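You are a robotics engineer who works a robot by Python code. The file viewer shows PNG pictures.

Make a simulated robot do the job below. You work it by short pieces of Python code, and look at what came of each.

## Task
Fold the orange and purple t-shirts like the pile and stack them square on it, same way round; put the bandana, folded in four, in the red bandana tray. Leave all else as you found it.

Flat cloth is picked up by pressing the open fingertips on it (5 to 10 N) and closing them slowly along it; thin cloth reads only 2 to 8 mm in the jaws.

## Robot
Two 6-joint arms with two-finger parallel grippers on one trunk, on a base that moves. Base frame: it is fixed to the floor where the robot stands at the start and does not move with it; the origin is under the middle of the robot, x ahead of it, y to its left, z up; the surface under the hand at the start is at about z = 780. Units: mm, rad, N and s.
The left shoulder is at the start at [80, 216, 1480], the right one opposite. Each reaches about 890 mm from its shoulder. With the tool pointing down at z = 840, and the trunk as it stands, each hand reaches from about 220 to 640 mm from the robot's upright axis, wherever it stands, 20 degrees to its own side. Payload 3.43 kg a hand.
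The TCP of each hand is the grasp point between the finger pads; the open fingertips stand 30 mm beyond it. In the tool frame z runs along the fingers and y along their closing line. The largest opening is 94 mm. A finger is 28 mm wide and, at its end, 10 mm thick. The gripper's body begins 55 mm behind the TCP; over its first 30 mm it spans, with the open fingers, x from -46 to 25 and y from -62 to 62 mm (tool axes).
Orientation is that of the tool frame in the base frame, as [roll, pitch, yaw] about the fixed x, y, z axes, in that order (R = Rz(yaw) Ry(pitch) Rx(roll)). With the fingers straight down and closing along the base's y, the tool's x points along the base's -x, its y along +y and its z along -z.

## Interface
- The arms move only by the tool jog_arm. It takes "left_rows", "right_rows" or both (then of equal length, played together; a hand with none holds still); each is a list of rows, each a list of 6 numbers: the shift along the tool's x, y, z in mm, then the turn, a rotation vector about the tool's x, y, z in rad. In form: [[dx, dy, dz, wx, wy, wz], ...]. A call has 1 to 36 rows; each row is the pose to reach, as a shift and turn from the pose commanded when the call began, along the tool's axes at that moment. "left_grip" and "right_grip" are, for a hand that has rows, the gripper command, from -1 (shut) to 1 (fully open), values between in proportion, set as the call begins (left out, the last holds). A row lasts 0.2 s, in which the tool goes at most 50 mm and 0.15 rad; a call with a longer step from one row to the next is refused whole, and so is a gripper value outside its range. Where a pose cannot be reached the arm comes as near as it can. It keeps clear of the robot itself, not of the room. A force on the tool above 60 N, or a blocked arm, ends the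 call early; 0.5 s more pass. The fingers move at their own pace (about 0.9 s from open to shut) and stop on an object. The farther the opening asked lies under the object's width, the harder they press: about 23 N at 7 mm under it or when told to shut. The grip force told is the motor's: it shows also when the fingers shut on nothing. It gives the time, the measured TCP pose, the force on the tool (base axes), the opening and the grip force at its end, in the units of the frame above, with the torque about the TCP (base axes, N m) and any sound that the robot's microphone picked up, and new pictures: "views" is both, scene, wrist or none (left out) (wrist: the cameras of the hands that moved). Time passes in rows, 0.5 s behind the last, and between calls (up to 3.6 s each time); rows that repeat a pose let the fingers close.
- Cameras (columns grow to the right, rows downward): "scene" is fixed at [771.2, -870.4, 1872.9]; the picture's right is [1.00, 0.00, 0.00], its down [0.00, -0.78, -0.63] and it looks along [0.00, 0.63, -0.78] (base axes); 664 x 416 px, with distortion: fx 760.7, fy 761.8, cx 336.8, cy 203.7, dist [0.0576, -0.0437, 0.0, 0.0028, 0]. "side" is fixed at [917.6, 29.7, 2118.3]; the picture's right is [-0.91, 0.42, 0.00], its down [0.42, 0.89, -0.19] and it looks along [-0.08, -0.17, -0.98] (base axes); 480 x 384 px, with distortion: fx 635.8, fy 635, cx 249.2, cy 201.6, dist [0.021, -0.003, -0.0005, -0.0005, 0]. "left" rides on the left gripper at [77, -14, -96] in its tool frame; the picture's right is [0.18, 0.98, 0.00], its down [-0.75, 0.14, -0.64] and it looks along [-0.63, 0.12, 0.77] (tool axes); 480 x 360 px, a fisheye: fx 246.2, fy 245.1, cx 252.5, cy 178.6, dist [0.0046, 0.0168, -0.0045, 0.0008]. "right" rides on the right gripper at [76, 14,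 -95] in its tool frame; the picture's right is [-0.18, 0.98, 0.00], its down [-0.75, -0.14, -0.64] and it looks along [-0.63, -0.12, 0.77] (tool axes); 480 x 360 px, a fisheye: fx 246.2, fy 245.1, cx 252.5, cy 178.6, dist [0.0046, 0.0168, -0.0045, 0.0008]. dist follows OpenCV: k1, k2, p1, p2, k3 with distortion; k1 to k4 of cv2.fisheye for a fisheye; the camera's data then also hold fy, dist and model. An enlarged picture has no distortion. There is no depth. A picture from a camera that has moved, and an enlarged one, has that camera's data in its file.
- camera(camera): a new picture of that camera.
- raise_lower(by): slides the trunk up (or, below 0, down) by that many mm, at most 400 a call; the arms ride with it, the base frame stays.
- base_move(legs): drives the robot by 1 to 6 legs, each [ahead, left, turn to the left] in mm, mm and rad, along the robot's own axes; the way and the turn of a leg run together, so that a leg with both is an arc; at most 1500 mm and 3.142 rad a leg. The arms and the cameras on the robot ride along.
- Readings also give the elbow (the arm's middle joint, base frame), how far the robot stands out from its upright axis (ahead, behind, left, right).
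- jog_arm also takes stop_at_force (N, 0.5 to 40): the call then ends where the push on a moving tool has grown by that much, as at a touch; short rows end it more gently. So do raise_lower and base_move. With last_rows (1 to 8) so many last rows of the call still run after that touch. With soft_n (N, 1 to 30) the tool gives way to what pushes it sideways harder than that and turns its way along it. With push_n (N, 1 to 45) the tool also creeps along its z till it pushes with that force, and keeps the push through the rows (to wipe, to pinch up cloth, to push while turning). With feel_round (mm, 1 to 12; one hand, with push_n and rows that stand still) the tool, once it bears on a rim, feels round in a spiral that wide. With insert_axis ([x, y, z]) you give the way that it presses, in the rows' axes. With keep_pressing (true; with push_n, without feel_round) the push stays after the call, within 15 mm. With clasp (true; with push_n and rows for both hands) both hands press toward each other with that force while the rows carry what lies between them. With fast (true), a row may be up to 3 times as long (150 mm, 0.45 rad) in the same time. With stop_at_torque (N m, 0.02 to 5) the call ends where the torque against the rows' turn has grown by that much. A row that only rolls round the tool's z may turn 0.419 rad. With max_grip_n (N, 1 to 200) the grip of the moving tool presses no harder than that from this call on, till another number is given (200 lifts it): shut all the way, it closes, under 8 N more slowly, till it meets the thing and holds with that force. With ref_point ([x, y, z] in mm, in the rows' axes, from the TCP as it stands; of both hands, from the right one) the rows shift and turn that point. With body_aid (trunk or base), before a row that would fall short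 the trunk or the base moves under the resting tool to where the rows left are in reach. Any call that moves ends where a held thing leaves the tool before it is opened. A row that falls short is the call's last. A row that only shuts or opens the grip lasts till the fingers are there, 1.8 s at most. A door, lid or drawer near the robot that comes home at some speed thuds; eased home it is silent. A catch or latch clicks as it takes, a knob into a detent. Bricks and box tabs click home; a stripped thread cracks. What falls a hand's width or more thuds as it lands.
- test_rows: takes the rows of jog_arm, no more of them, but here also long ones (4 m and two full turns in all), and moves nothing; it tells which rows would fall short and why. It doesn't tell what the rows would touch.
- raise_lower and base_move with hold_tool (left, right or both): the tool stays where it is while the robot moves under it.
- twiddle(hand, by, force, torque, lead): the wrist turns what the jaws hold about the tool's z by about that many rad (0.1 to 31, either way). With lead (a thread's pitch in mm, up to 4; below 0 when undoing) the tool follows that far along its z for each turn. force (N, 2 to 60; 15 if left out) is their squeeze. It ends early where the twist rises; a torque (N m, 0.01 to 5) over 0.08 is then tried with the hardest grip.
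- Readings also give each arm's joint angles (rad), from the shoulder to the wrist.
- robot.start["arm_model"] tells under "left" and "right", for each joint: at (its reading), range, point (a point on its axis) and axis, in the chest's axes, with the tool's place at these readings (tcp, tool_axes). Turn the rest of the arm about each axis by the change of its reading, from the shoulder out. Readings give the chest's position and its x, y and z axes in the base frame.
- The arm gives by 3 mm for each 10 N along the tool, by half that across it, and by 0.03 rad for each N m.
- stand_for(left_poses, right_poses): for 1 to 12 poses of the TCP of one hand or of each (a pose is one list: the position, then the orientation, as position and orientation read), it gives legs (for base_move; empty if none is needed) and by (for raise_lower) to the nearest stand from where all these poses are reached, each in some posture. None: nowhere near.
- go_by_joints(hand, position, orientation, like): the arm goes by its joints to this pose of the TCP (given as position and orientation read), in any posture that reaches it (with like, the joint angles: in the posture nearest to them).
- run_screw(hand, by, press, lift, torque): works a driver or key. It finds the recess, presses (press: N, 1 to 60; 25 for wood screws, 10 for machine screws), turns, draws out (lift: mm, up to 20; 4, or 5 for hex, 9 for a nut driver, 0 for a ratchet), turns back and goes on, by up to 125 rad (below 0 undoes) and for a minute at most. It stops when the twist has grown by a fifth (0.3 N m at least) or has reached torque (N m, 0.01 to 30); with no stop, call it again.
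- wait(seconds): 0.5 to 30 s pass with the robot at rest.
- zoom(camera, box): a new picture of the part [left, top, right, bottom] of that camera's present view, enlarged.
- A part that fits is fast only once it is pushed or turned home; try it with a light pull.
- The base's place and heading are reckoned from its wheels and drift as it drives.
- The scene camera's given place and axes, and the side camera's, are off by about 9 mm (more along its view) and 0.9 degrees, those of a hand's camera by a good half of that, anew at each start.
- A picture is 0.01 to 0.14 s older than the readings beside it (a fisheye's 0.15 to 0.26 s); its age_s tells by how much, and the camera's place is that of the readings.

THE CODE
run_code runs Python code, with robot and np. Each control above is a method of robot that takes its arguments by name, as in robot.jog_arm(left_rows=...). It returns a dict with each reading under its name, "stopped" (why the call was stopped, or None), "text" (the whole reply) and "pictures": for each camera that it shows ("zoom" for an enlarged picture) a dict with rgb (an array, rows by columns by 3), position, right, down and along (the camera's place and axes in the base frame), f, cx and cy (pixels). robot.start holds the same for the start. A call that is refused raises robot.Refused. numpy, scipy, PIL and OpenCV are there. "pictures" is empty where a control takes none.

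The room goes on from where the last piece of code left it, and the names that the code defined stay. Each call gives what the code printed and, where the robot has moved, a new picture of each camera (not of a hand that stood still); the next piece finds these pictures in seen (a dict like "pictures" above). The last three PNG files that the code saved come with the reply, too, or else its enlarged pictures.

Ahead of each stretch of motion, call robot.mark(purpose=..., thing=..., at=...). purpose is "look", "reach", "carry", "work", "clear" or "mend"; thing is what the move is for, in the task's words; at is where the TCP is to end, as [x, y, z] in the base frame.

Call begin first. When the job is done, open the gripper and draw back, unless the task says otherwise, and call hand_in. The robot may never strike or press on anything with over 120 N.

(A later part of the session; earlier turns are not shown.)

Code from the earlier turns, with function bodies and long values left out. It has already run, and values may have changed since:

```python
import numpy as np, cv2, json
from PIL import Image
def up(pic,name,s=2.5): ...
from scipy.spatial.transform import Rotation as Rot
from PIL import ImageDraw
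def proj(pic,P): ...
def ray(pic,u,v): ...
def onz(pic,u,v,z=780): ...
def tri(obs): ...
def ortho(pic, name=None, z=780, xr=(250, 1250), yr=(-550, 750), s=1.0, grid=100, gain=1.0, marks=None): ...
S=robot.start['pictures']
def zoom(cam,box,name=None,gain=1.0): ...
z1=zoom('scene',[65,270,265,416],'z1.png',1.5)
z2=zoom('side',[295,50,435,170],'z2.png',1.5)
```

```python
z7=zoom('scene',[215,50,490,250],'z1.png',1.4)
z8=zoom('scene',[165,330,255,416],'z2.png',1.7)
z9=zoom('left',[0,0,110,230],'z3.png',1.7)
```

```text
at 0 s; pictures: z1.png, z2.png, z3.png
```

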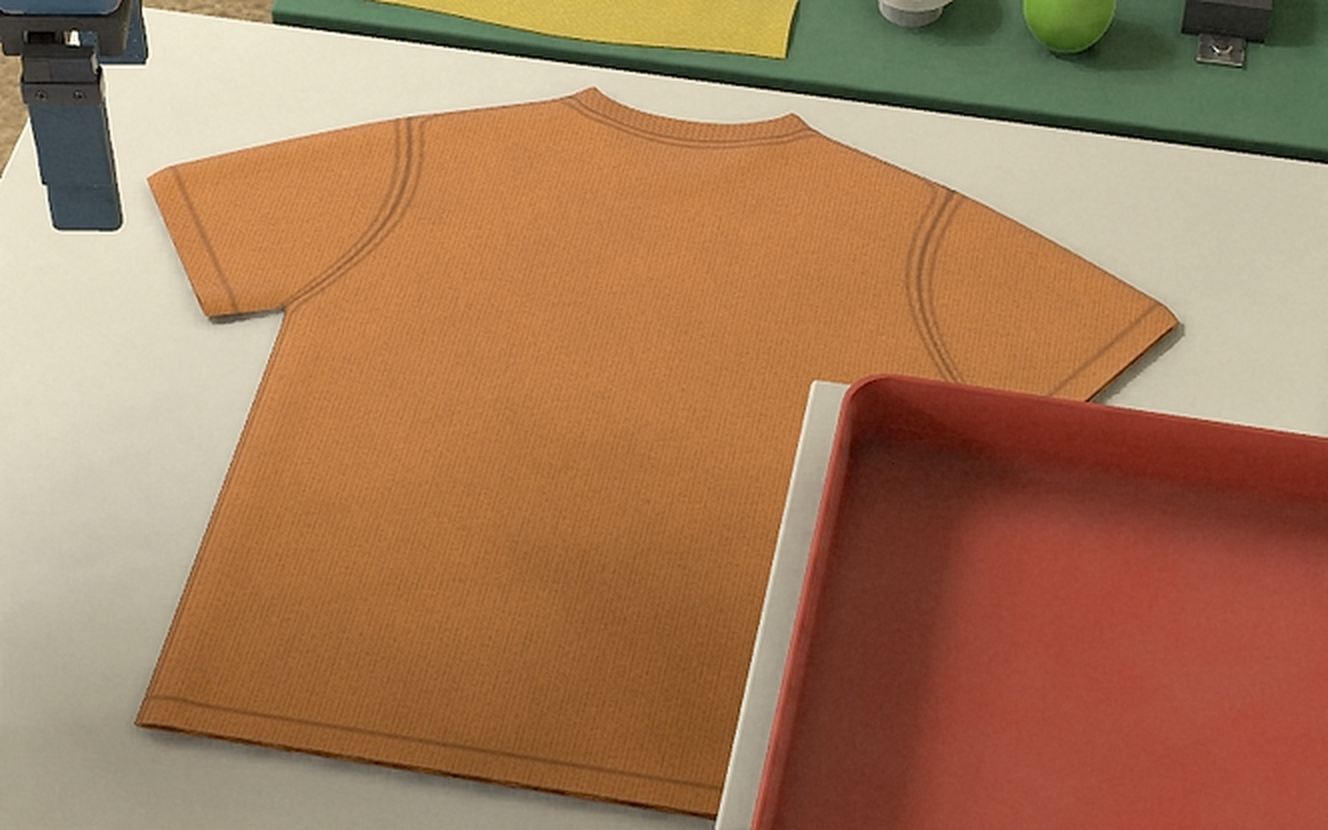

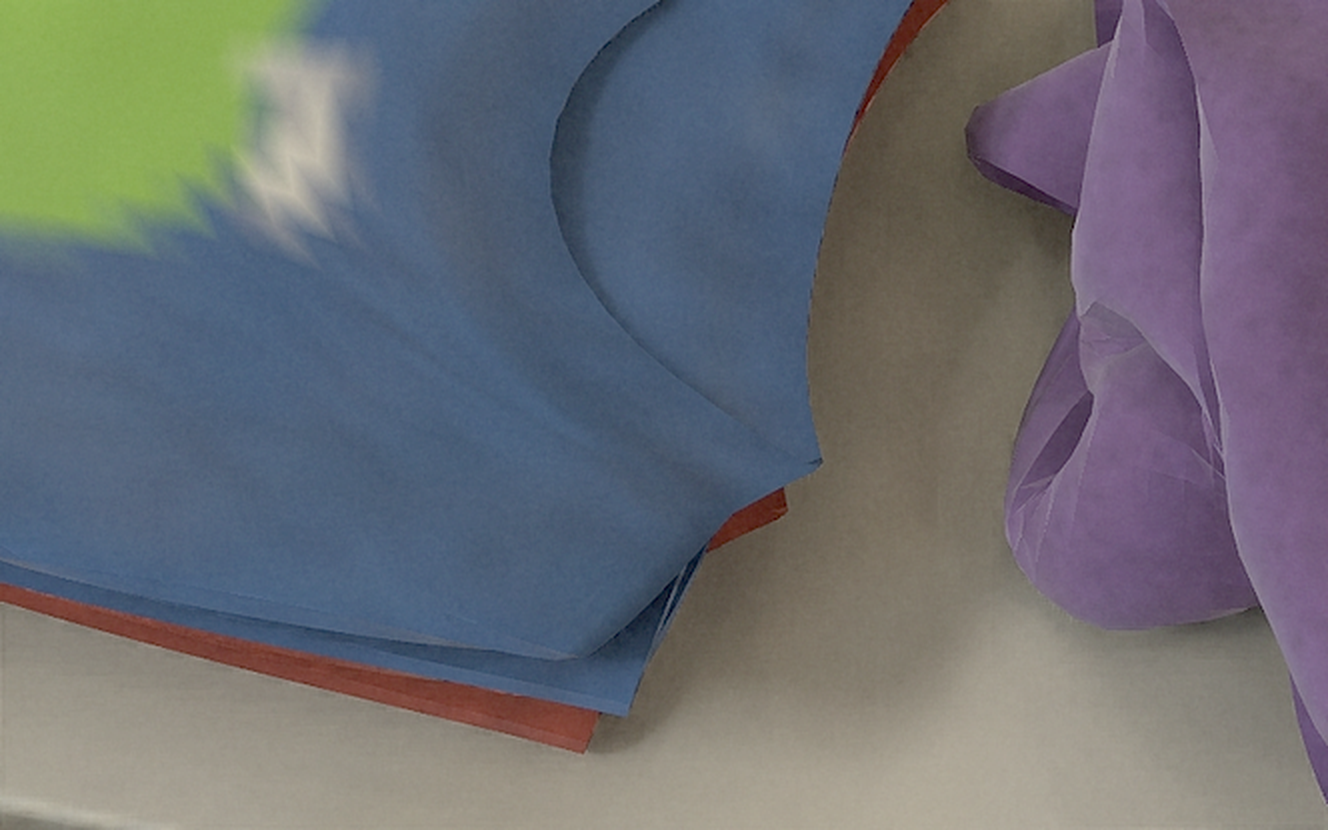

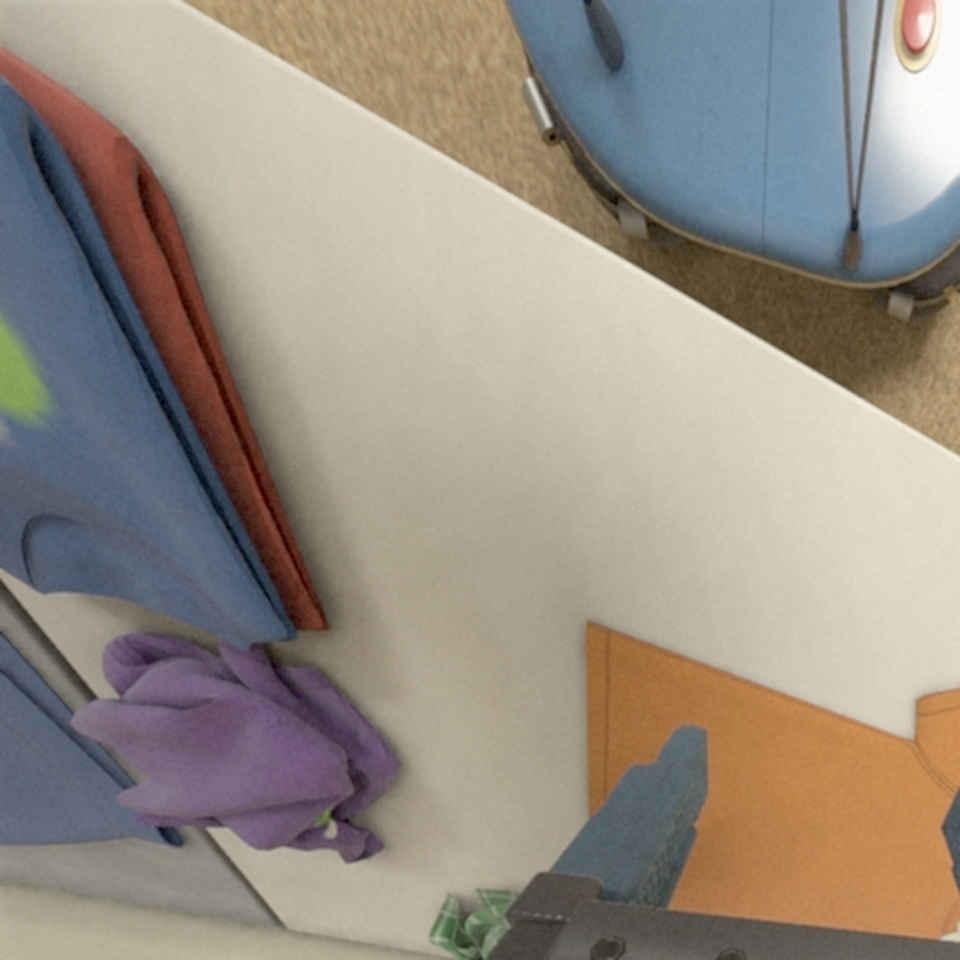

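```python
TH=np.radians(-10.3)
RT=np.array([[np.cos(TH),-np.sin(TH),0],[np.sin(TH),np.cos(TH),0],[0,0,1]])  # table->base
def T2B(p): 
    p=np.asarray(p,float); return p@RT.T
def B2T(p): 
    p=np.asarray(p,float); return p@RT
sc,sd=S['scene'],S['side']
def t2(a,b,k1=2.2,k2=2.6):
    p,e=tri([(sc,a[0]/k1-0.27,a[1]/k1-0.27),(sd,b[0]/k2-0.3,b[1]/k2-0.3)]); return B2T(p).round(0),np.round(e,1)
print('shelf front right',t2((769,703),(526,85)))
print('shelf front left',t2((852,314),(633,494)))
print('shelf back left',t2((1264,371),(243,592)))
print('shelf back right',t2((1260,790),(153,171)))
print('tray FL',t2((878,314),(590,447)))
print('tray FR',t2((812,628),(510,105)))
print('tray BL',t2((1236,361),(262,522)))
print('tray BR',t2((1228,697),(186,178)))
print('hem near',t2((496,494),(1004,593)))
print('armpit near',t2((574,274),(1102,910)))
print('table FR',t2((113,876),(1066,140)))
# pile corners using zooms (2x saved)
def tz(a,b): 
    p,e=tri([(z1,a[0]/2,a[1]/2),(z2,b[0]/2,b[1]/2)]); return B2T(p).round(0),np.round(e,1)
print('pile collar L',tz((1102,294),(196,611)))
print('pile collar R',tz((1012,613),(110,341)))
print('pile neck front',tz((853,440),(316,448)))
print('pile NL',tz((415,84),(828,525)))
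print('pile NR',tz((190,615),(670,69)))
print('pile FL',tz((1050,160),(305,692)))
print('pile FR',tz((872,727),(152,208)))
def orthoT(pic,name=None,z=780,ur=(350,1150),vr=(-380,620),s=1.2,grid=50,gain=1.3,marks=None,lines=None):
    W=int((vr[1]-vr[0])*s); H=int((ur[1]-ur[0])*s)
    vs=vr[1]-(np.arange(W)+0.5)/s; us=ur[1]-(np.arange(H)+0.5)/s
    V,U=np.meshgrid(vs,us)
    uv=proj(pic,T2B(np.stack([U,V,np.full_like(U,z)],-1))).astype(np.float32)
    im=cv2.remap(pic['rgb'],uv[...,0],uv[...,1],cv2.INTER_CUBIC)
    if gain!=1: im=np.clip(255*(im/255.)**(1/gain),0,255).astype(np.uint8)
    if name is None: return im
    I=Image.fromarray(im); dr=ImageDraw.Draw(I,'RGBA')
    if grid:
        for x in range(int(np.ceil(ur[0]/grid))*grid,int(ur[1])+1,grid):
            r=(ur[1]-x)*s; dr.line([(0,r),(W,r)],fill=(255,255,255,70 if x%100==0 else 35)); dr.text((2,r+1),str(x),fill=(255,255,0,255))
        for y in range(int(np.ceil(vr[0]/grid))*grid,int(vr[1])+1,grid):
            c=(vr[1]-y)*s; dr.line([(c,0),(c,H)],fill=(255,255,255,70 if y%100==0 else 35)); dr.text((c+2,2),str(y),fill=(0,255,255,255))
    for m in (marks or []):
        c=(vr[1]-m[1])*s; r=(ur[1]-m[0])*s; dr.ellipse([c-3,r-3,c+3,r+3],outline=(255,0,255,255))
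    for L in (lines or []):
        dr.line([((vr[1]-m[1])*s,(ur[1]-m[0])*s) for m in L],fill=(0,255,0,200))
    I.save(name); return im
orthoT(sc,'a.png'); orthoT(sd,'b.png')
```

```text
shelf front right (array([ 850., -290., 1135.]), array([0.1, 0.1]))
shelf front left (array([ 853.,  -14., 1135.]), array([1.1, 1.1]))
shelf back left (array([1096.,  -16., 1133.]), array([1.8, 1.8]))
shelf back right (array([1092., -293., 1135.]), array([0., 0.]))
tray FL (array([ 872.,  -42., 1166.]), array([0.4, 0.4]))
tray FR (array([ 866., -263., 1169.]), array([1.3, 1.3]))
tray BL (array([1071.,  -46., 1170.]), array([3., 3.]))
tray BR (array([1068., -267., 1170.]), array([1.3, 1.3]))
hem near (array([565.,  69., 782.]), array([0.9, 0.9]))
armpit near (array([566., 330., 779.]), array([1.5, 1.5]))
table FR (array([ 394., -297.,  776.]), array([0.3, 0.3]))
pile collar L (array([ 654., -134.,  808.]), array([0.6, 0.6]))
pile collar R (array([ 655., -233.,  808.]), array([0.3, 0.3]))
pile neck front (array([ 595., -183.,  792.]), array([0.2, 0.2]))
pile NL (array([ 443., -107.,  816.]), array([0.4, 0.4]))
pile NR (array([ 444., -275.,  815.]), array([0.6, 0.6]))
pile FL (array([628., -97., 813.]), array([1.4, 1.4]))
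pile FR (array([ 629., -273.,  813.]), array([0.2, 0.2]))
at 0 s; pictures: a.png, b.png
```

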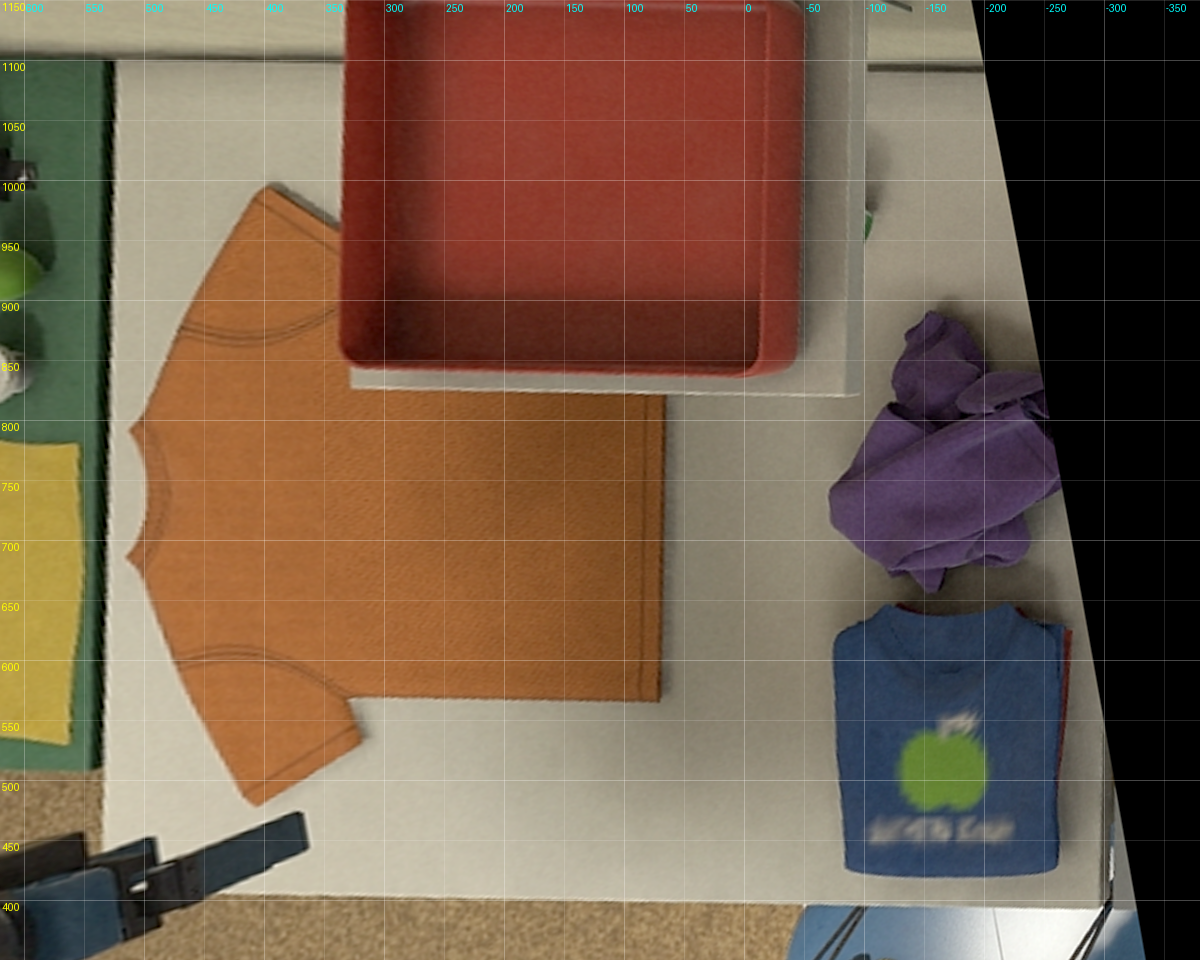

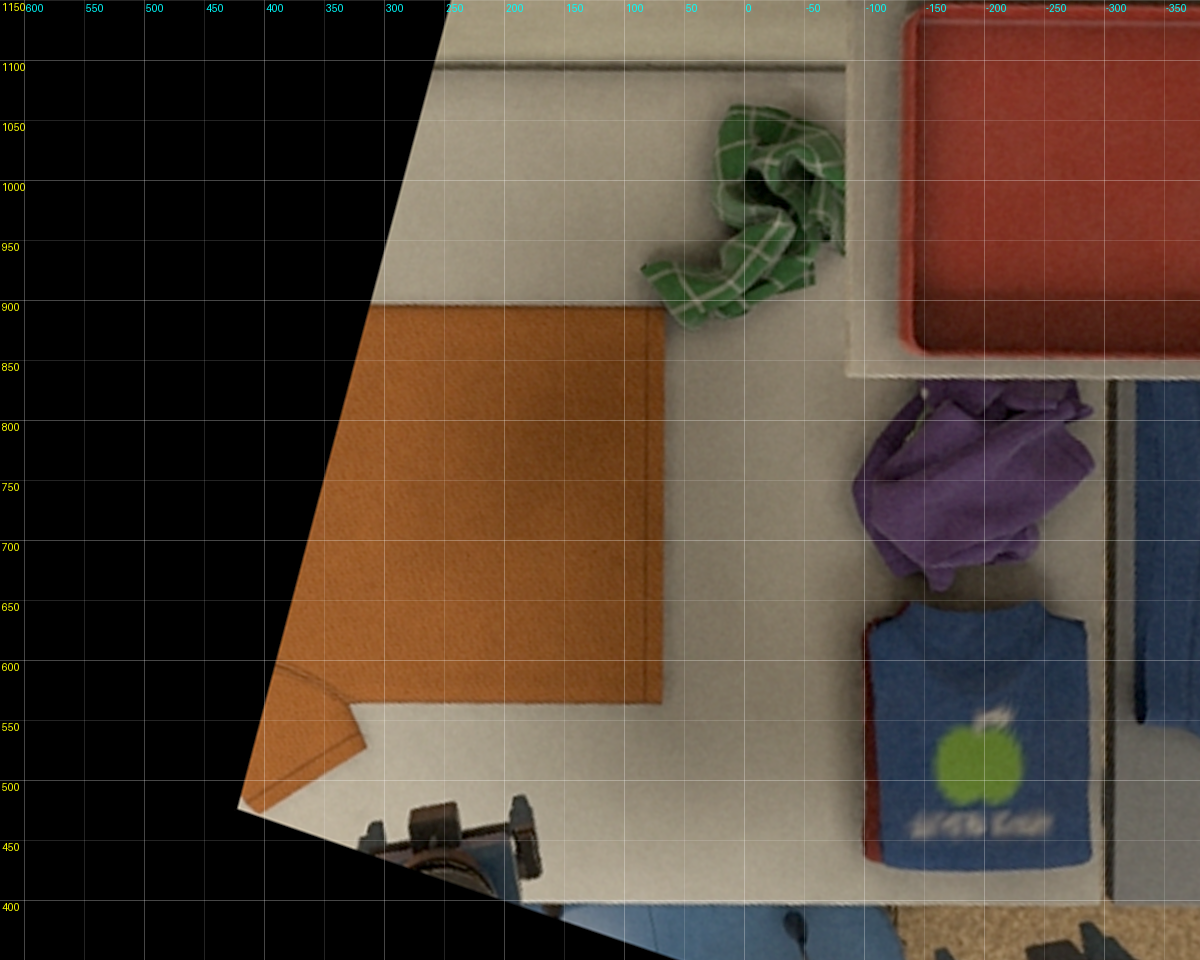

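```python
up(S['right'],'a.png',2.6); up(S['left'],'b.png',2.6)
_=zoom('scene',[0,0,330,416],'c.png',1.4)
```

```text
at 0 s; pictures: a.png, b.png, c.png
```

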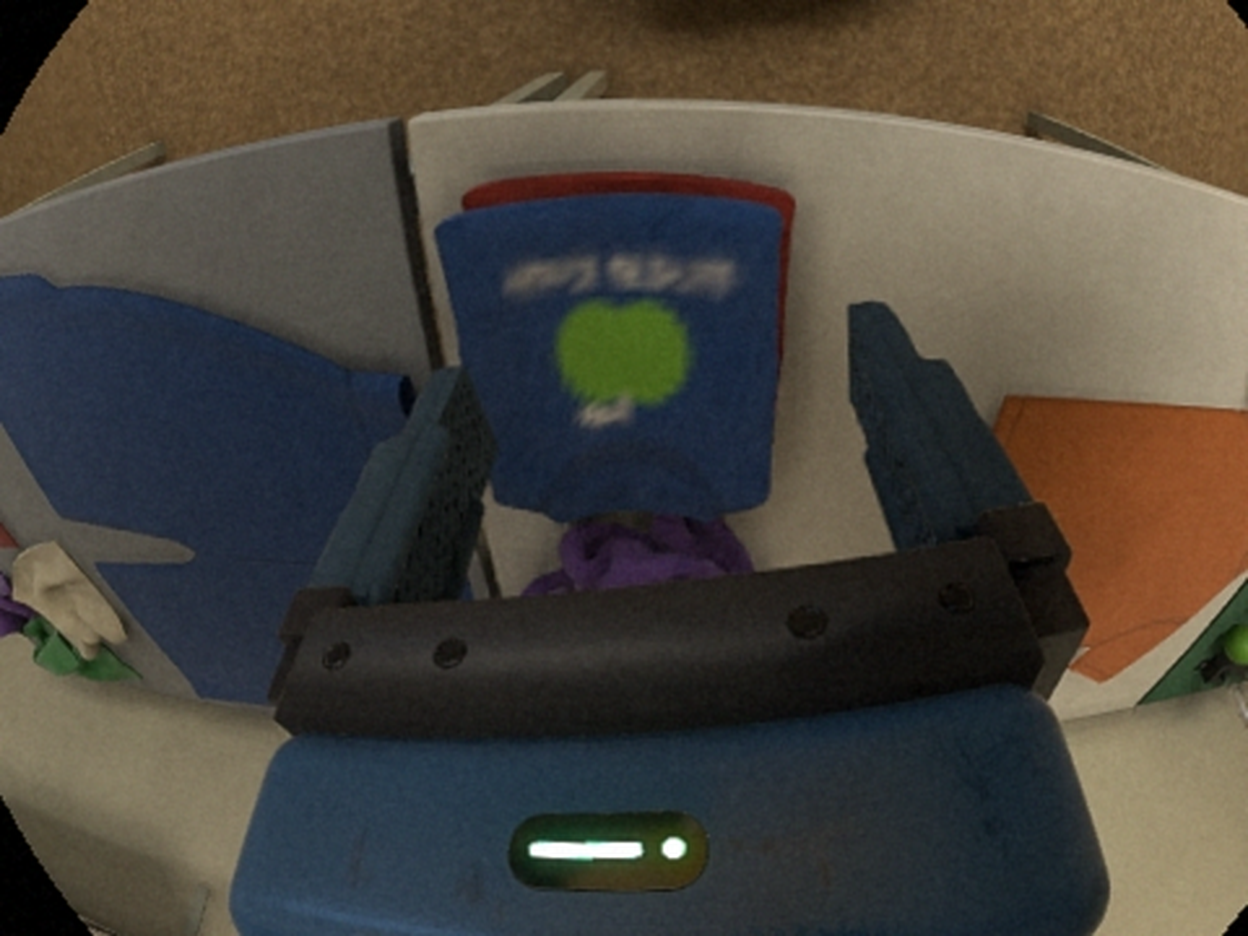

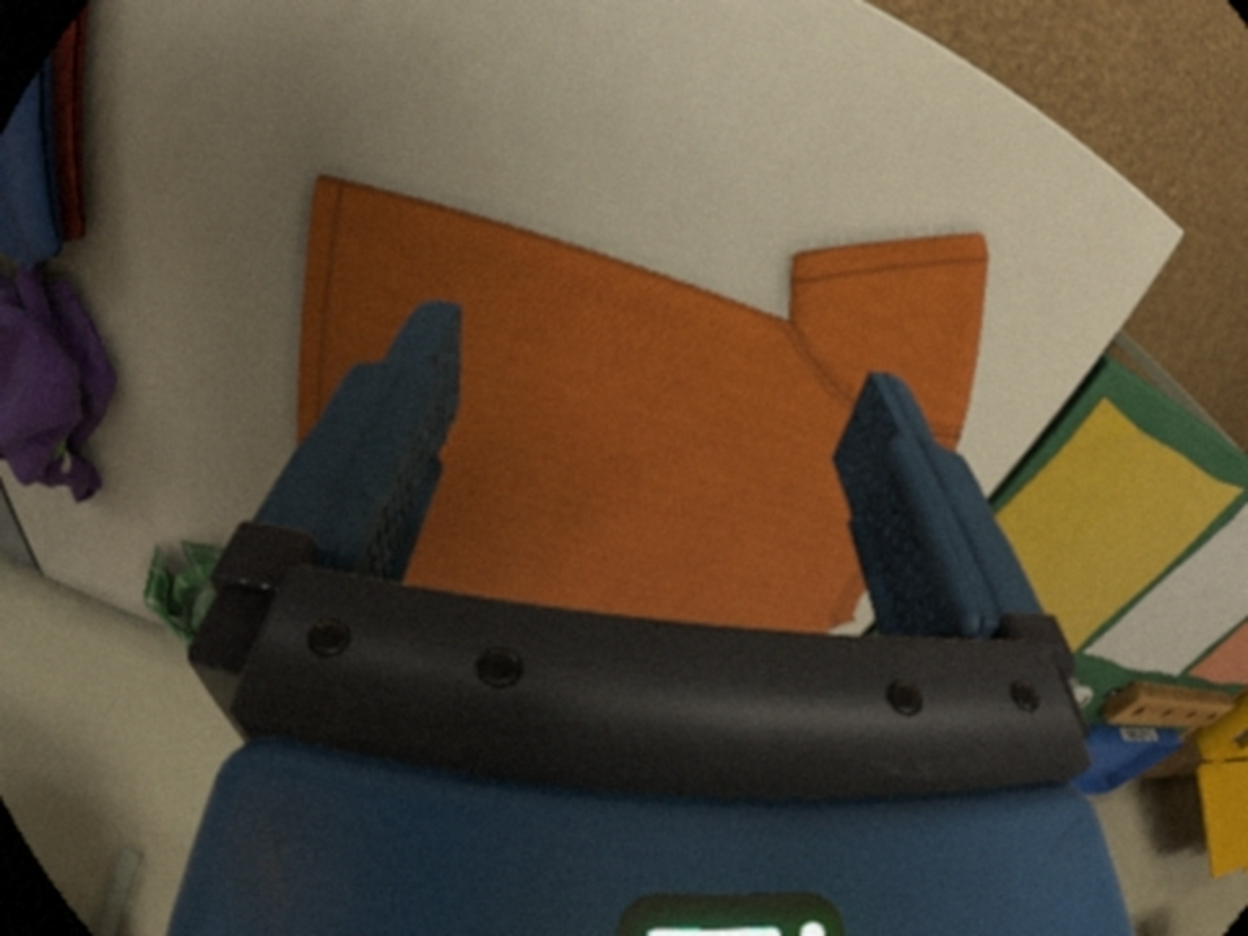

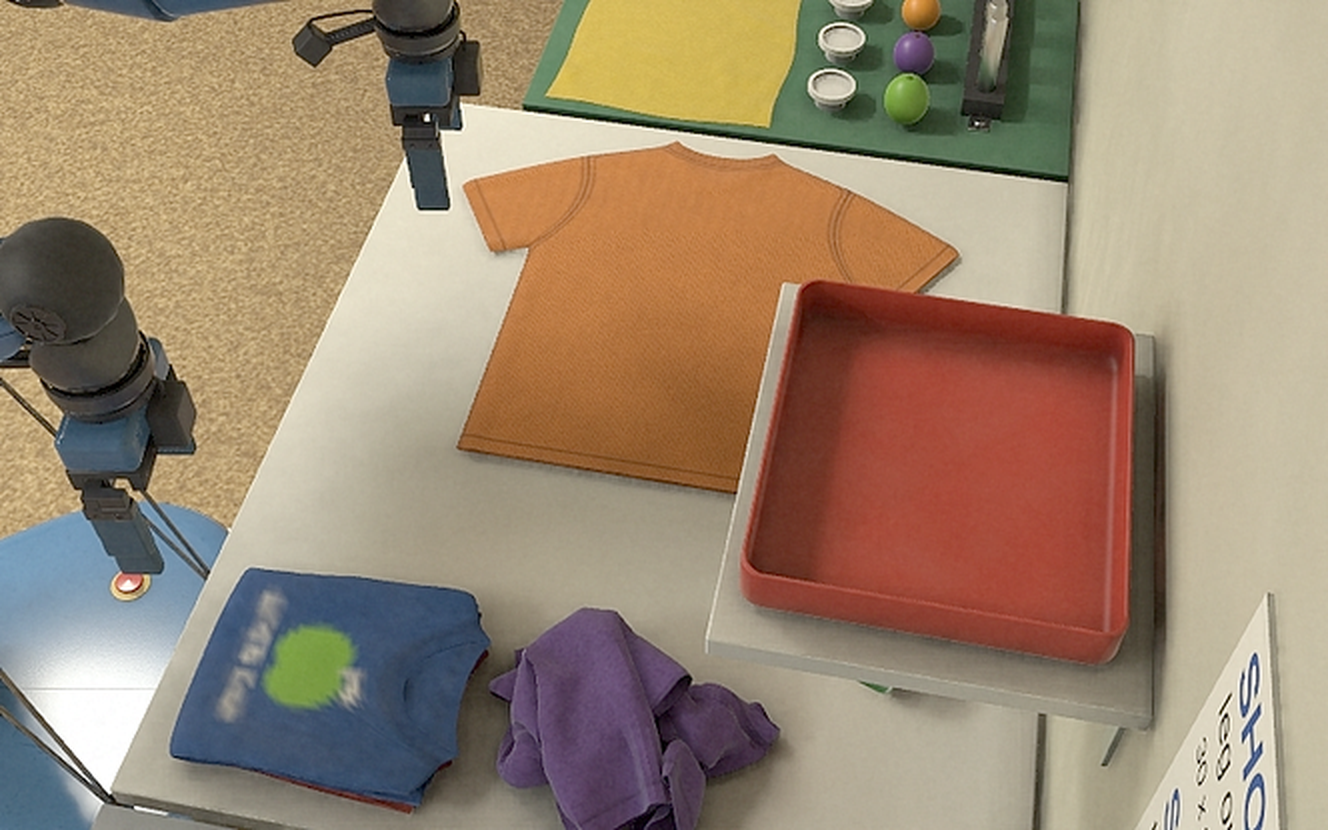

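```python
for px in [(604,72),(585,73),(562,73),(1030,115),(1030,133),(163,143)]:
    print(px,B2T(onz(S['right'],px[0]/2.6,px[1]/2.6,0)).round())
AM=robot.start['arm_model']
def rotm(a,t): 
    a=np.asarray(a,float); n=np.linalg.norm(a)
    return np.eye(3) if n<1e-6 else Rot.from_rotvec(a/n*t).as_matrix()
def fk(h,q,full=False):
    m=AM[h]; R=np.eye(3); t=np.zeros(3); pts=[]; axs=[]
    for i in range(7):
        p=R@np.array(m['point'][i])+t; a=R@np.array(m['axis'][i]); pts.append(p); axs.append(a)
        Ri=rotm(a,q[i]-m['at'][i]); R=Ri@R; t=Ri@(t-p)+p
    P=R@np.array(m['tcp'])+t; Rt=R@np.array(m['tool_axes']).T
    return (P,Rt,pts,axs) if full else (P,Rt)
for h in('left','right'):
    P,Rt,pts,axs=fk(h,[0]*7,True); print(h,P.round(),Rt.round(2),np.round(pts),np.round(axs,2))
# base outline from the enlarged left picture
for px in [(530,100),(600,185),(700,240),(850,285),(955,270),(900,315),(635,232)]:
    print(px,[onz(z9,px[0]/2,px[1]/2,z).round() for z in (0,100,200)])
```

```text
(604, 72) [ 446. -250.    0.]
(585, 73) [ 447. -281.    0.]
(562, 73) [ 444. -319.    0.]
(1030, 115) [461. 508.   0.]
(1030, 133) [495. 515.   0.]
(163, 143) [  439. -1138.     0.]
left [  80.  216. -885.] [[-1.  0.  0.]
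 [ 0.  1. -0.]
 [-0. -0. -1.]] [[  80.  216.  102.]
 [  80.  216.    0.]
 [  80.  216. -109.]
 [ 117.  216. -362.]
 [  80.  216. -464.]
 [  80.  216. -680.]
 [  80.  216. -750.]] [[-0.  0.  1.]
 [ 0. -1.  0.]
 [ 0.  0.  0.]
 [ 0. -1.  0.]
 [-0.  0.  1.]
 [-0. -1.  0.]
 [-0.  0.  1.]]
right [  80. -216. -885.] [[-1. -0.  0.]
 [-0.  1. -0.]
 [-0. -0. -1.]] [[  80. -216.  102.]
 [  80. -216.    0.]
 [  80. -216. -109.]
 [ 117. -216. -362.]
 [  80. -216. -464.]
 [  80. -216. -680.]
 [  80. -216. -750.]] [[ 0.  0. -1.]
 [ 0. -1.  0.]
 [ 0.  0.  0.]
 [ 0. -1.  0.]
 [ 0. -0. -1.]
 [ 0. -1.  0.]
 [ 0. -0. -1.]]
(530, 100) [array([ 119., -376.,    0.]), array([ 152., -329.,  100.]), array([ 185., -283.,  200.])]
(600, 185) [array([ 170., -290.,    0.]), array([ 198., -252.,  100.]), array([ 226., -214.,  200.])]
(700, 240) [array([ 191., -141.,    0.]), array([ 217., -117.,  100.]), array([243., -92., 200.])]
(850, 285) [array([189., 106.,   0.]), array([215., 108., 100.]), array([241., 110., 200.])]
(955, 270) [array([142., 273.,   0.]), array([173., 260., 100.]), array([203., 247., 200.])]
(900, 315) [array([203., 198.,   0.]), array([228., 191., 100.]), array([253., 185., 200.])]
(635, 232) [array([ 203., -243.,    0.]), array([ 228., -209.,  100.]), array([ 253., -175.,  200.])]
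at 0 s; pictures: none, as the robot has not moved
```

```python
from scipy.optimize import least_squares
from scipy.interpolate import PchipInterpolator, CubicSpline
ST={'r':robot.start}
def Rz(a): return Rot.from_euler('z',a,degrees=True).as_matrix()
def Ry(a): return Rot.from_euler('y',a,degrees=True).as_matrix()
def Rx(a): return Rot.from_euler('x',a,degrees=True).as_matrix()
R0=np.diag([-1.,1,-1])
def ori(yaw=0,lu=0,lv=0):
    "table frame; yaw of the down-pointing tool, then the wrist leans lu deg toward +u and lv deg toward +v"
    a=np.hypot(lu,lv); L=np.eye(3) if a<1e-9 else Rot.from_rotvec(np.radians([-lv,lu,0])).as_matrix()
    return L@Rz(yaw)@R0
# odometry correction: world(table) = Rz(C[2]) * told(table) + C[:2]
C=np.zeros(3); CZ={'left':0.,'right':0.}
def told2T(p,R=None):
    q=Rz(C[2])@B2T(p)+[C[0],C[1],0]
    return q if R is None else (q,Rz(C[2])@RT.T@R)
def T2told(p,R=None):
    q=T2B(Rz(-C[2])@(np.asarray(p,float)-[C[0],C[1],0]))
    return q if R is None else (q,RT@Rz(-C[2])@R)
def pose(h,r=None):
    r=r or ST['r']; return told2T(np.array(r[h+'_position']),Rot.from_euler('xyz',r[h+'_orientation']).as_matrix())
def tip(h,r=None):
    p,R=pose(h,r); return p+30*R[:,2]
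def chest(r=None):
    r=r or ST['r']; return told2T(np.array(r['chest position']),np.array(r['chest axes']).T)
IDX=[0,1,3,4,5,6]
def ik(h,p,R,ch,q0):
    pc=ch[1].T@(p-ch[0]); Rc=ch[1].T@R
    rg=np.array(AM[h]['range'])[IDX]
    def f(x):
        q=np.zeros(7); q[IDX]=x; P,Rt=fk(h,q)
        return np.r_[P-pc,200*Rot.from_matrix(Rt@Rc.T).as_rotvec()]
    x0=np.clip(np.array(q0)[IDX],rg[:,0]+1e-3,rg[:,1]-1e-3)
    s=least_squares(f,x0,bounds=(rg[:,0],rg[:,1]),max_nfev=40,xtol=1e-4,ftol=1e-4)
    q=np.zeros(7); q[IDX]=s.x
    pts=np.array(fk(h,q,True)[2])@ch[1].T+ch[0]
    return q,np.linalg.norm(s.fun),pts
def stand(u,v,z,hd=0): return (np.array([u,v,z],float),Rz(hd))
def chk(h,keys,ch,q0=None,tipref=True):
    q=q0 if q0 is not None else ST['r'][h+'_joint angles']
    for p,R in keys:
        p=np.array(p,float)-(30*R[:,2] if tipref else 0)
        q,e,pts=ik(h,p,R,ch,q)
        print(h,p.round(),'err %.1f'%e,q[IDX].round(2),'elb',pts[3].round(),'wr',pts[5].round())
for z in (1300,1340):
    ch=stand(180,240,z); print(z)
    chk('left',[([505,400,782],ori(-90)),([395,400,800],ori(-90)),([533,400,900],ori(-90)),([660,400,795],ori(-90,35)),([855,400,782],ori(-90)),([708,400,900],ori(-90,-15)),([570,400,800],ori(-90,-40))],ch)
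    chk('right',[([590,88,782],ori(90)),([480,88,800],ori(90)),([533,88,840],ori(90)),([590,88,795],ori(90,35)),([765,88,782],ori(90)),([708,88,840],ori(90,-15)),([650,88,800],ori(90,-40))],ch)
print(B2T(robot.start['chest position']))
```

```text
1300
left [505. 400. 812.] err 0.0 [-0.22 -0.26  2.19  0.   -1.93 -1.35] elb [202. 469. 941.] wr [ 505.  400. 1017.]
left [395. 400. 830.] err 0.0 [-0.39 -0.58  2.45  0.   -1.87 -1.18] elb [104. 520. 977.] wr [ 395.  400. 1035.]
left [533. 400. 930.] err 51.8 [-0.2  -0.22  2.45  0.   -2.01 -1.37] elb [217. 464. 938.] wr [ 486.  410. 1103.]
left [677. 400. 820.] err 40.2 [-0.1   0.8   0.5   0.07 -2.01 -1.46] elb [ 544.  426. 1074.] wr [838. 395. 953.]
left [855. 400. 812.] err 0.0 [-0.09  0.79  0.73  0.   -1.52 -1.48] elb [ 541.  429. 1071.] wr [ 855.  400. 1017.]
left [700. 400. 929.] err 0.0 [-0.14  0.24  2.01 -0.04 -1.99 -1.45] elb [380. 438. 957.] wr [ 647.  400. 1127.]
left [551. 400. 823.] err 0.0 [-0.34 -0.53  2.25 -0.24 -1.07 -1.19] elb [117. 505. 969.] wr [419. 400. 980.]
right [590.  88. 812.] err 0.0 [-0.19 -0.03  1.97  0.   -1.94 -1.38] elb [286.  29. 937.] wr [ 590.   88. 1017.]
right [480.  88. 830.] err 0.0 [-0.28 -0.32  2.29  0.   -1.98 -1.29] elb [185.   3. 944.] wr [ 480.   88. 1035.]
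right [533.  88. 870.] err 20.3 [-0.23 -0.19  2.28  0.   -2.01 -1.34] elb [229.  17. 937.] wr [ 515.   84. 1063.]
right [607.  88. 820.] err 83.4 [-0.13  0.23  1.45  0.12 -2.01 -1.39] elb [378.  40. 956.] wr [695.  83. 954.]
right [765.  88. 812.] err 0.0 [-0.13  0.45  1.32  0.   -1.77 -1.45] elb [449.  48. 990.] wr [ 765.   88. 1017.]
right [700.  88. 869.] err 0.0 [-0.16  0.16  1.9  -0.04 -1.81 -1.42] elb [354.  40. 949.] wr [ 647.   88. 1067.]
right [631.  88. 823.] err 0.0 [-0.26 -0.3   2.1  -0.18 -1.13 -1.29] elb [192.   6. 943.] wr [499.  88. 980.]
1340
left [505. 400. 812.] err 0.0 [-0.22 -0.28  2.08  0.   -1.8  -1.35] elb [195. 470. 982.] wr [ 505.  400. 1017.]
left [395. 400. 830.] err 0.0 [-0.39 -0.6   2.33  0.   -1.74 -1.18] elb [ 100.  521. 1020.] wr [ 395.  400. 1035.]
left [533. 400. 930.] err 30.8 [-0.2  -0.2   2.34  0.   -2.01 -1.37] elb [223. 463. 978.] wr [ 505.  406. 1117.]
left [677. 400. 820.] err 14.4 [-0.1   0.63  0.75  0.07 -2.01 -1.46] elb [ 503.  430. 1070.] wr [806. 399. 975.]
left [855. 400. 812.] err 0.0 [-0.09  0.87  0.44  0.   -1.31 -1.48] elb [ 559.  428. 1134.] wr [ 855.  400. 1017.]
left [700. 400. 929.] err 0.0 [-0.14  0.18  1.94 -0.04 -1.87 -1.44] elb [361. 441. 991.] wr [ 647.  400. 1127.]
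left [551. 400. 823.] err 0.0 [-0.34 -0.53  2.12 -0.26 -0.95 -1.15] elb [ 118.  505. 1008.] wr [419. 400. 980.]
right [590.  88. 812.] err 0.0 [-0.19 -0.05  1.86  0.   -1.81 -1.38] elb [279.  28. 976.] wr [ 590.   88. 1017.]
right [480.  88. 830.] err 0.0 [-0.28 -0.34  2.18  0.   -1.84 -1.29] elb [176.   0. 986.] wr [ 480.   88. 1035.]
right [533.  88. 870.] err 0.0 [-0.23 -0.17  2.17  0.   -2.   -1.34] elb [237.  19. 977.] wr [ 533.   88. 1075.]
right [607.  88. 820.] err 53.1 [-0.14  0.33  1.2   0.1  -2.01 -1.41] elb [ 410.   45. 1009.] wr [722.  87. 958.]
right [765.  88. 812.] err 0.0 [-0.13  0.45  1.2   0.   -1.65 -1.45] elb [ 448.   48. 1029.] wr [ 765.   88. 1017.]
right [700.  88. 869.] err 0.0 [-0.16  0.13  1.81 -0.04 -1.69 -1.42] elb [342.  38. 986.] wr [ 647.   88. 1067.]
right [631.  88. 823.] err 0.0 [-0.26 -0.3   1.98 -0.2  -1.   -1.26] elb [190.   6. 983.] wr [499.  88. 980.]
[2.95165511e-01 5.36406645e-02 1.47970000e+03]
at 0 s; pictures: none, as the robot has not moved
```

```python
def P6(p,R,tipref=True):
    p=np.array(p,float)-(30*R[:,2] if tipref else 0); p,R=T2told(p,R)
    return [float(x) for x in np.r_[p,Rot.from_matrix(R).as_euler('xyz')]]
for L,Rr in [([P6([960,400,782],ori(-90))],[P6([872,88,782],ori(90))]),([P6([855,400,782],ori(-90))],[P6([765,88,782],ori(90))]),([P6([1000,300,782],ori(0))],[P6([1000,50,782],ori(0))])]:
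    r=robot.stand_for(left_poses=L,right_poses=Rr); print(r['text'])
```

```text
legs: [[300.0, 150.0, 0.0], [0.0, 0.0, -0.262]]
by: -300.0
legs: [[300.0, 150.0, 0.0], [0.0, 0.0, -0.262]]
by: -200.0
legs: None
by: None
at 0 s; pictures: scene, side
```

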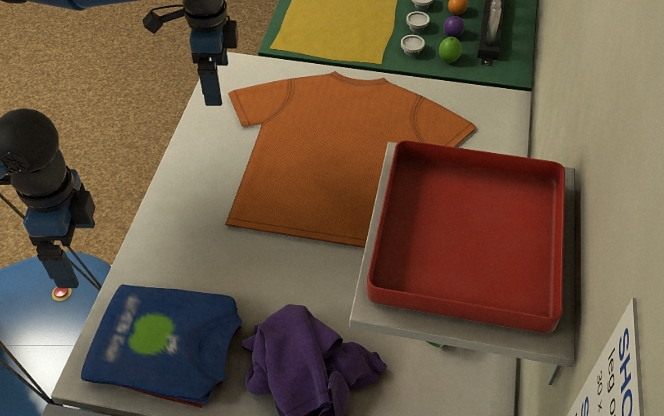

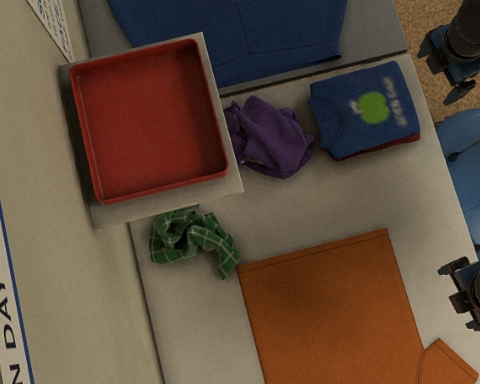

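```python
def upd(r,show=True):
    ST['r']=r
    if show:
        s='t=%.1f stop=%s'%(r['time_s'],r['stopped'])
        for h in('left','right'):
            p,R=pose(h,r); s+='\n %s tip %s z-axis %s y-axis %s F %s w %.1f gf %.1f'%(h,tip(h,r).round(1),R[:,2].round(2),R[:,1].round(2),np.round(RT.T@np.array(r[h+'_ft_force']),1),r[h+'_gripper_width'],r[h+'_finger_force'])
        print(s)
    return r
def mark(purpose,thing,at): robot.mark(purpose=purpose,thing=thing,at=[float(x) for x in T2told(at)])
def base_now():
    x,y,a=ST['r']['robot x, y, heading']; p=told2T([x,y,0]); return np.array([p[0],p[1],np.degrees(a-TH)+C[2]])
def leg_to(u,v,hd=0):
    b=base_now(); th=np.radians(hd-b[2]); d=Rz(-b[2]-np.degrees(th)/2)@np.array([u-b[0],v-b[1],0])/np.sinc(th/2/np.pi)
    return [float(d[0]),float(d[1]),float(th)]
def path(keys,v=45,w=0.135,n=None,start=None,ease=True):
    """keys: dict hand -> list of (tip,R); returns dict hand -> list of (tcp,R), equal length"""
    K={}
    for h,ks in keys.items():
        s=(start or {}).get(h) or (tip(h),pose(h)[1])
        K[h]=[s]+[(np.array(p,float),R) for p,R in ks]
    m=len(next(iter(K.values())))
    dur=[]
    for i in range(1,m):
        d=0.3
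        for h in K:
            a,b=K[h][i-1],K[h][i]
            vv=v[i-1] if np.ndim(v) else v
            d=max(d,np.linalg.norm((b[0]-30*b[1][:,2])-(a[0]-30*a[1][:,2]))/vv,np.linalg.norm(b[0]-a[0])/vv,Rot.from_matrix(b[1]@a[1].T).magnitude()/w)
        dur.append(d)
    t=np.r_[0,np.cumsum(dur)]
    N=n or int(np.ceil(t[-1]+(1 if ease else 0)))
    while True:
        s=np.arange(0,N+1)/N
        if ease and N>3:
            wt=np.ones(N); wt[0]=wt[-1]=0.5; s=np.r_[0,np.cumsum(wt)]/wt.sum()
        out={}; ok=True
        for h in K:
            P=PchipInterpolator(t,np.array([k[0] for k in K[h]]))(s*t[-1])
            Q=[Rot.from_matrix(k[1]).as_quat() for k in K[h]]
            for i in range(1,m):
                if Q[i]@Q[i-1]<0: Q[i]=-Q[i]
            Rs=Rot.from_quat(PchipInterpolator(t,np.array(Q))(s*t[-1])).as_matrix()
            tc=P-30*Rs[:,:,2]
            if np.linalg.norm(np.diff(tc,axis=0),axis=1).max()>LIM[0] or max(Rot.from_matrix(Rs[i+1]@Rs[i].T).magnitude() for i in range(N))>LIM[1]: ok=False
            out[h]=list(zip(tc[1:],Rs[1:]))
        if ok: return out
        N+=1
LIM=[49,0.147]
def rows_of(h,seq):
    p0,R0_=pose(h)
    return [[float(x) for x in np.r_[R0_.T@(p-p0),Rot.from_matrix(R0_.T@R).as_rotvec()]] for p,R in seq]
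def check(PP,ch=None,q0=None,verbose=True):
    ch=ch or chest(); res={}; bad=0
    for h,seq in PP.items():
        q=(q0 or {}).get(h,ST['r'][h+'_joint angles']); E=[];Z=[];QQ=[];W=[]
        for p,R in seq:
            q,e,pts=ik(h,p,R,ch,q); E.append(e); Z.append(pts[3]); QQ.append(q[IDX]); W.append(pts[5])
        QQ=np.array(QQ); Z=np.array(Z); res[h]=(q,np.array(W),Z)
        if verbose: print(h,'rows',len(seq),'max err %.1f at %d'%(max(E),int(np.argmax(E))),'elbow zmin %.0f'%Z[:,2].min(),'qmin',QQ.min(0).round(2),'qmax',QQ.max(0).round(2))
        bad=max(bad,max(E))
    if len(PP)==2 and verbose:
        print('min wrist dist %.0f, tcp dist %.0f'%(np.linalg.norm(res['left'][1]-res['right'][1],axis=1).min(),min(np.linalg.norm(a[0]-b[0]) for a,b in zip(PP['left'],PP['right']))))
    return bad,res
def gcmd(w): return float(np.clip(w/47.-1,-1,1))
def run(PP,grip=None,show=True,**kw):
    N=len(next(iter(PP.values()))); r=None
    nch=int(np.ceil(N/36)); sz=int(np.ceil(N/nch))
    for i in range(0,N,sz):
        a={h+'_rows':rows_of(h,seq[i:i+sz]) for h,seq in PP.items()}
        for h,g in (grip or {}).items(): a[h+'_grip']=gcmd(g)
        k=dict(kw)
        if i+sz<N: k.pop('views',None)
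        r=upd(robot.jog_arm(**a,**k),show)
        if r['stopped']: print(r['text']); break
    return r
def go(keys,grip=None,v=45,w=0.135,n=None,tol=4,**kw):
    PP=path(keys,v,w,n); bad,_=check(PP)
    if bad>tol: raise RuntimeError('unreachable %.1f'%bad)
    return run(PP,grip,**kw)
print(base_now(),leg_to(195,230))
mark('reach','orange t-shirt',[745,372,994])
r=upd(robot.base_move(legs=[leg_to(195,230)])); print(r['text']); print(base_now())
```

```text
[ 0.63498429 -0.69770692 10.07081688] [214.13909619354084, 213.02179219379124, -0.17576891295541594]
t=2.7 stop=None
 left tip [735.6 379.6 965.1] z-axis [ 0.  0. -1.] y-axis [-0.01  1.    0.  ] F [ 0.9 -0.9  0.5] w 94.0 gf 0.0
 right tip [582.8  -4.8 977.5] z-axis [ 0.  0. -1.] y-axis [-0.01  1.    0.  ] F [0.3 0.1 1.5] w 94.0 gf 0.0
time_s: 2.7
left_position: [791.5, 241.9, 995.1]
left_orientation: [3.14, 0.002, 2.974]
left_ft_force: [0.7, -1.0, 0.5]
left_wrist_torque: [0.26, 0.2, -0.16]
left_gripper_width: 94.0
left_finger_force: 0.0
left_joint angles: [-0.155, 0.354, 0.0, 1.48, 0.0, -1.834, 0.155]
left_elbow: [493.0, 343.0, 1153.0]
right_position: [572.4, -109.0, 1007.5]
right_orientation: [3.14, 0.003, 2.969]
right_ft_force: [0.3, 0.0, 1.5]
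right_wrist_torque: [0.03, 0.08, -0.04]
right_gripper_width: 94.0
right_finger_force: 0.0
right_joint angles: [0.079, -0.075, 0.0, 2.07, 0.002, -1.991, -0.073]
right_elbow: [277.0, -34.0, 1116.0]
trunk travel left (down, up): [-811.0, 29.0]
robot x, y, heading: [224.9, 196.3, -0.167]
stands out: [600.0, 350.0, 350.0, 350.0]
chest position: [223.9, 193.5, 1479.7]
chest axes: [[0.9858, -0.1677, 0.001], [0.1677, 0.9858, 0.001], [-0.0012, -0.0009, 1.0]]
[186.1768702  233.34925113   0.73160482]
at 3 s; pictures: scene, right, left, side
```

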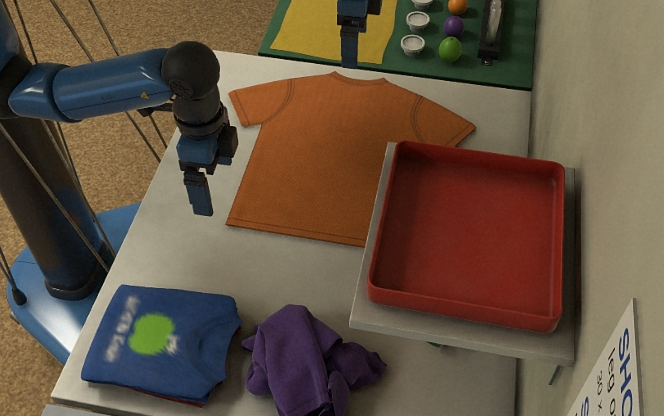

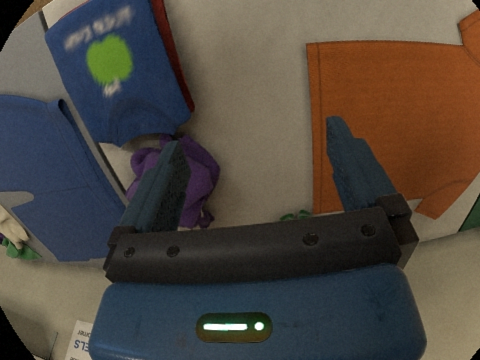

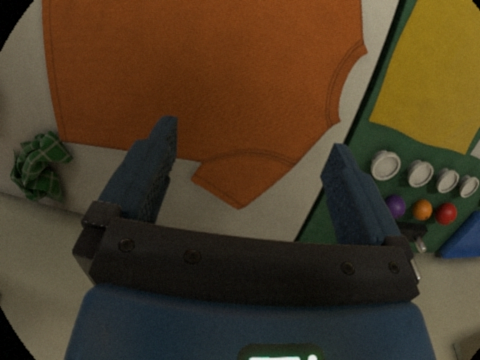

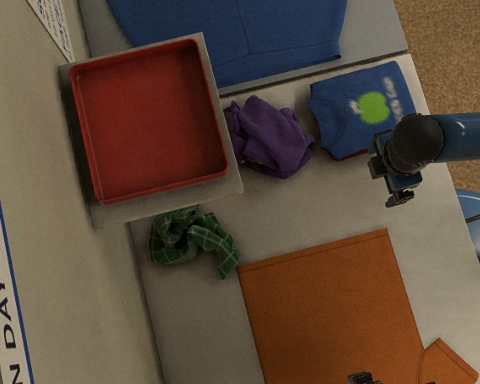

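```python
def fix(pic):
    "hand-camera picture with its pose moved into the drift-corrected frame"
    q=dict(pic); M=RT@Rz(C[2])@RT.T
    q['position']=T2B(told2T(pic['position']))
    for k in('right','down','along'): q[k]=M@np.asarray(pic[k])
    return q
ref=[[(565,68),(565,330),(528,318),(475,407),(598,470),(684,513)],[(565,68),(897,68),(897,330)],[(397,-298),(397,532),(1095,532),(1095,-298),(397,-298)]]
orthoT(fix(seen['left']),'a.png',lines=ref); orthoT(fix(seen['right']),'b.png',lines=ref); orthoT(S['left'],'c.png',lines=ref)
```

```text
at 3 s; pictures: a.png, b.png, c.png
```

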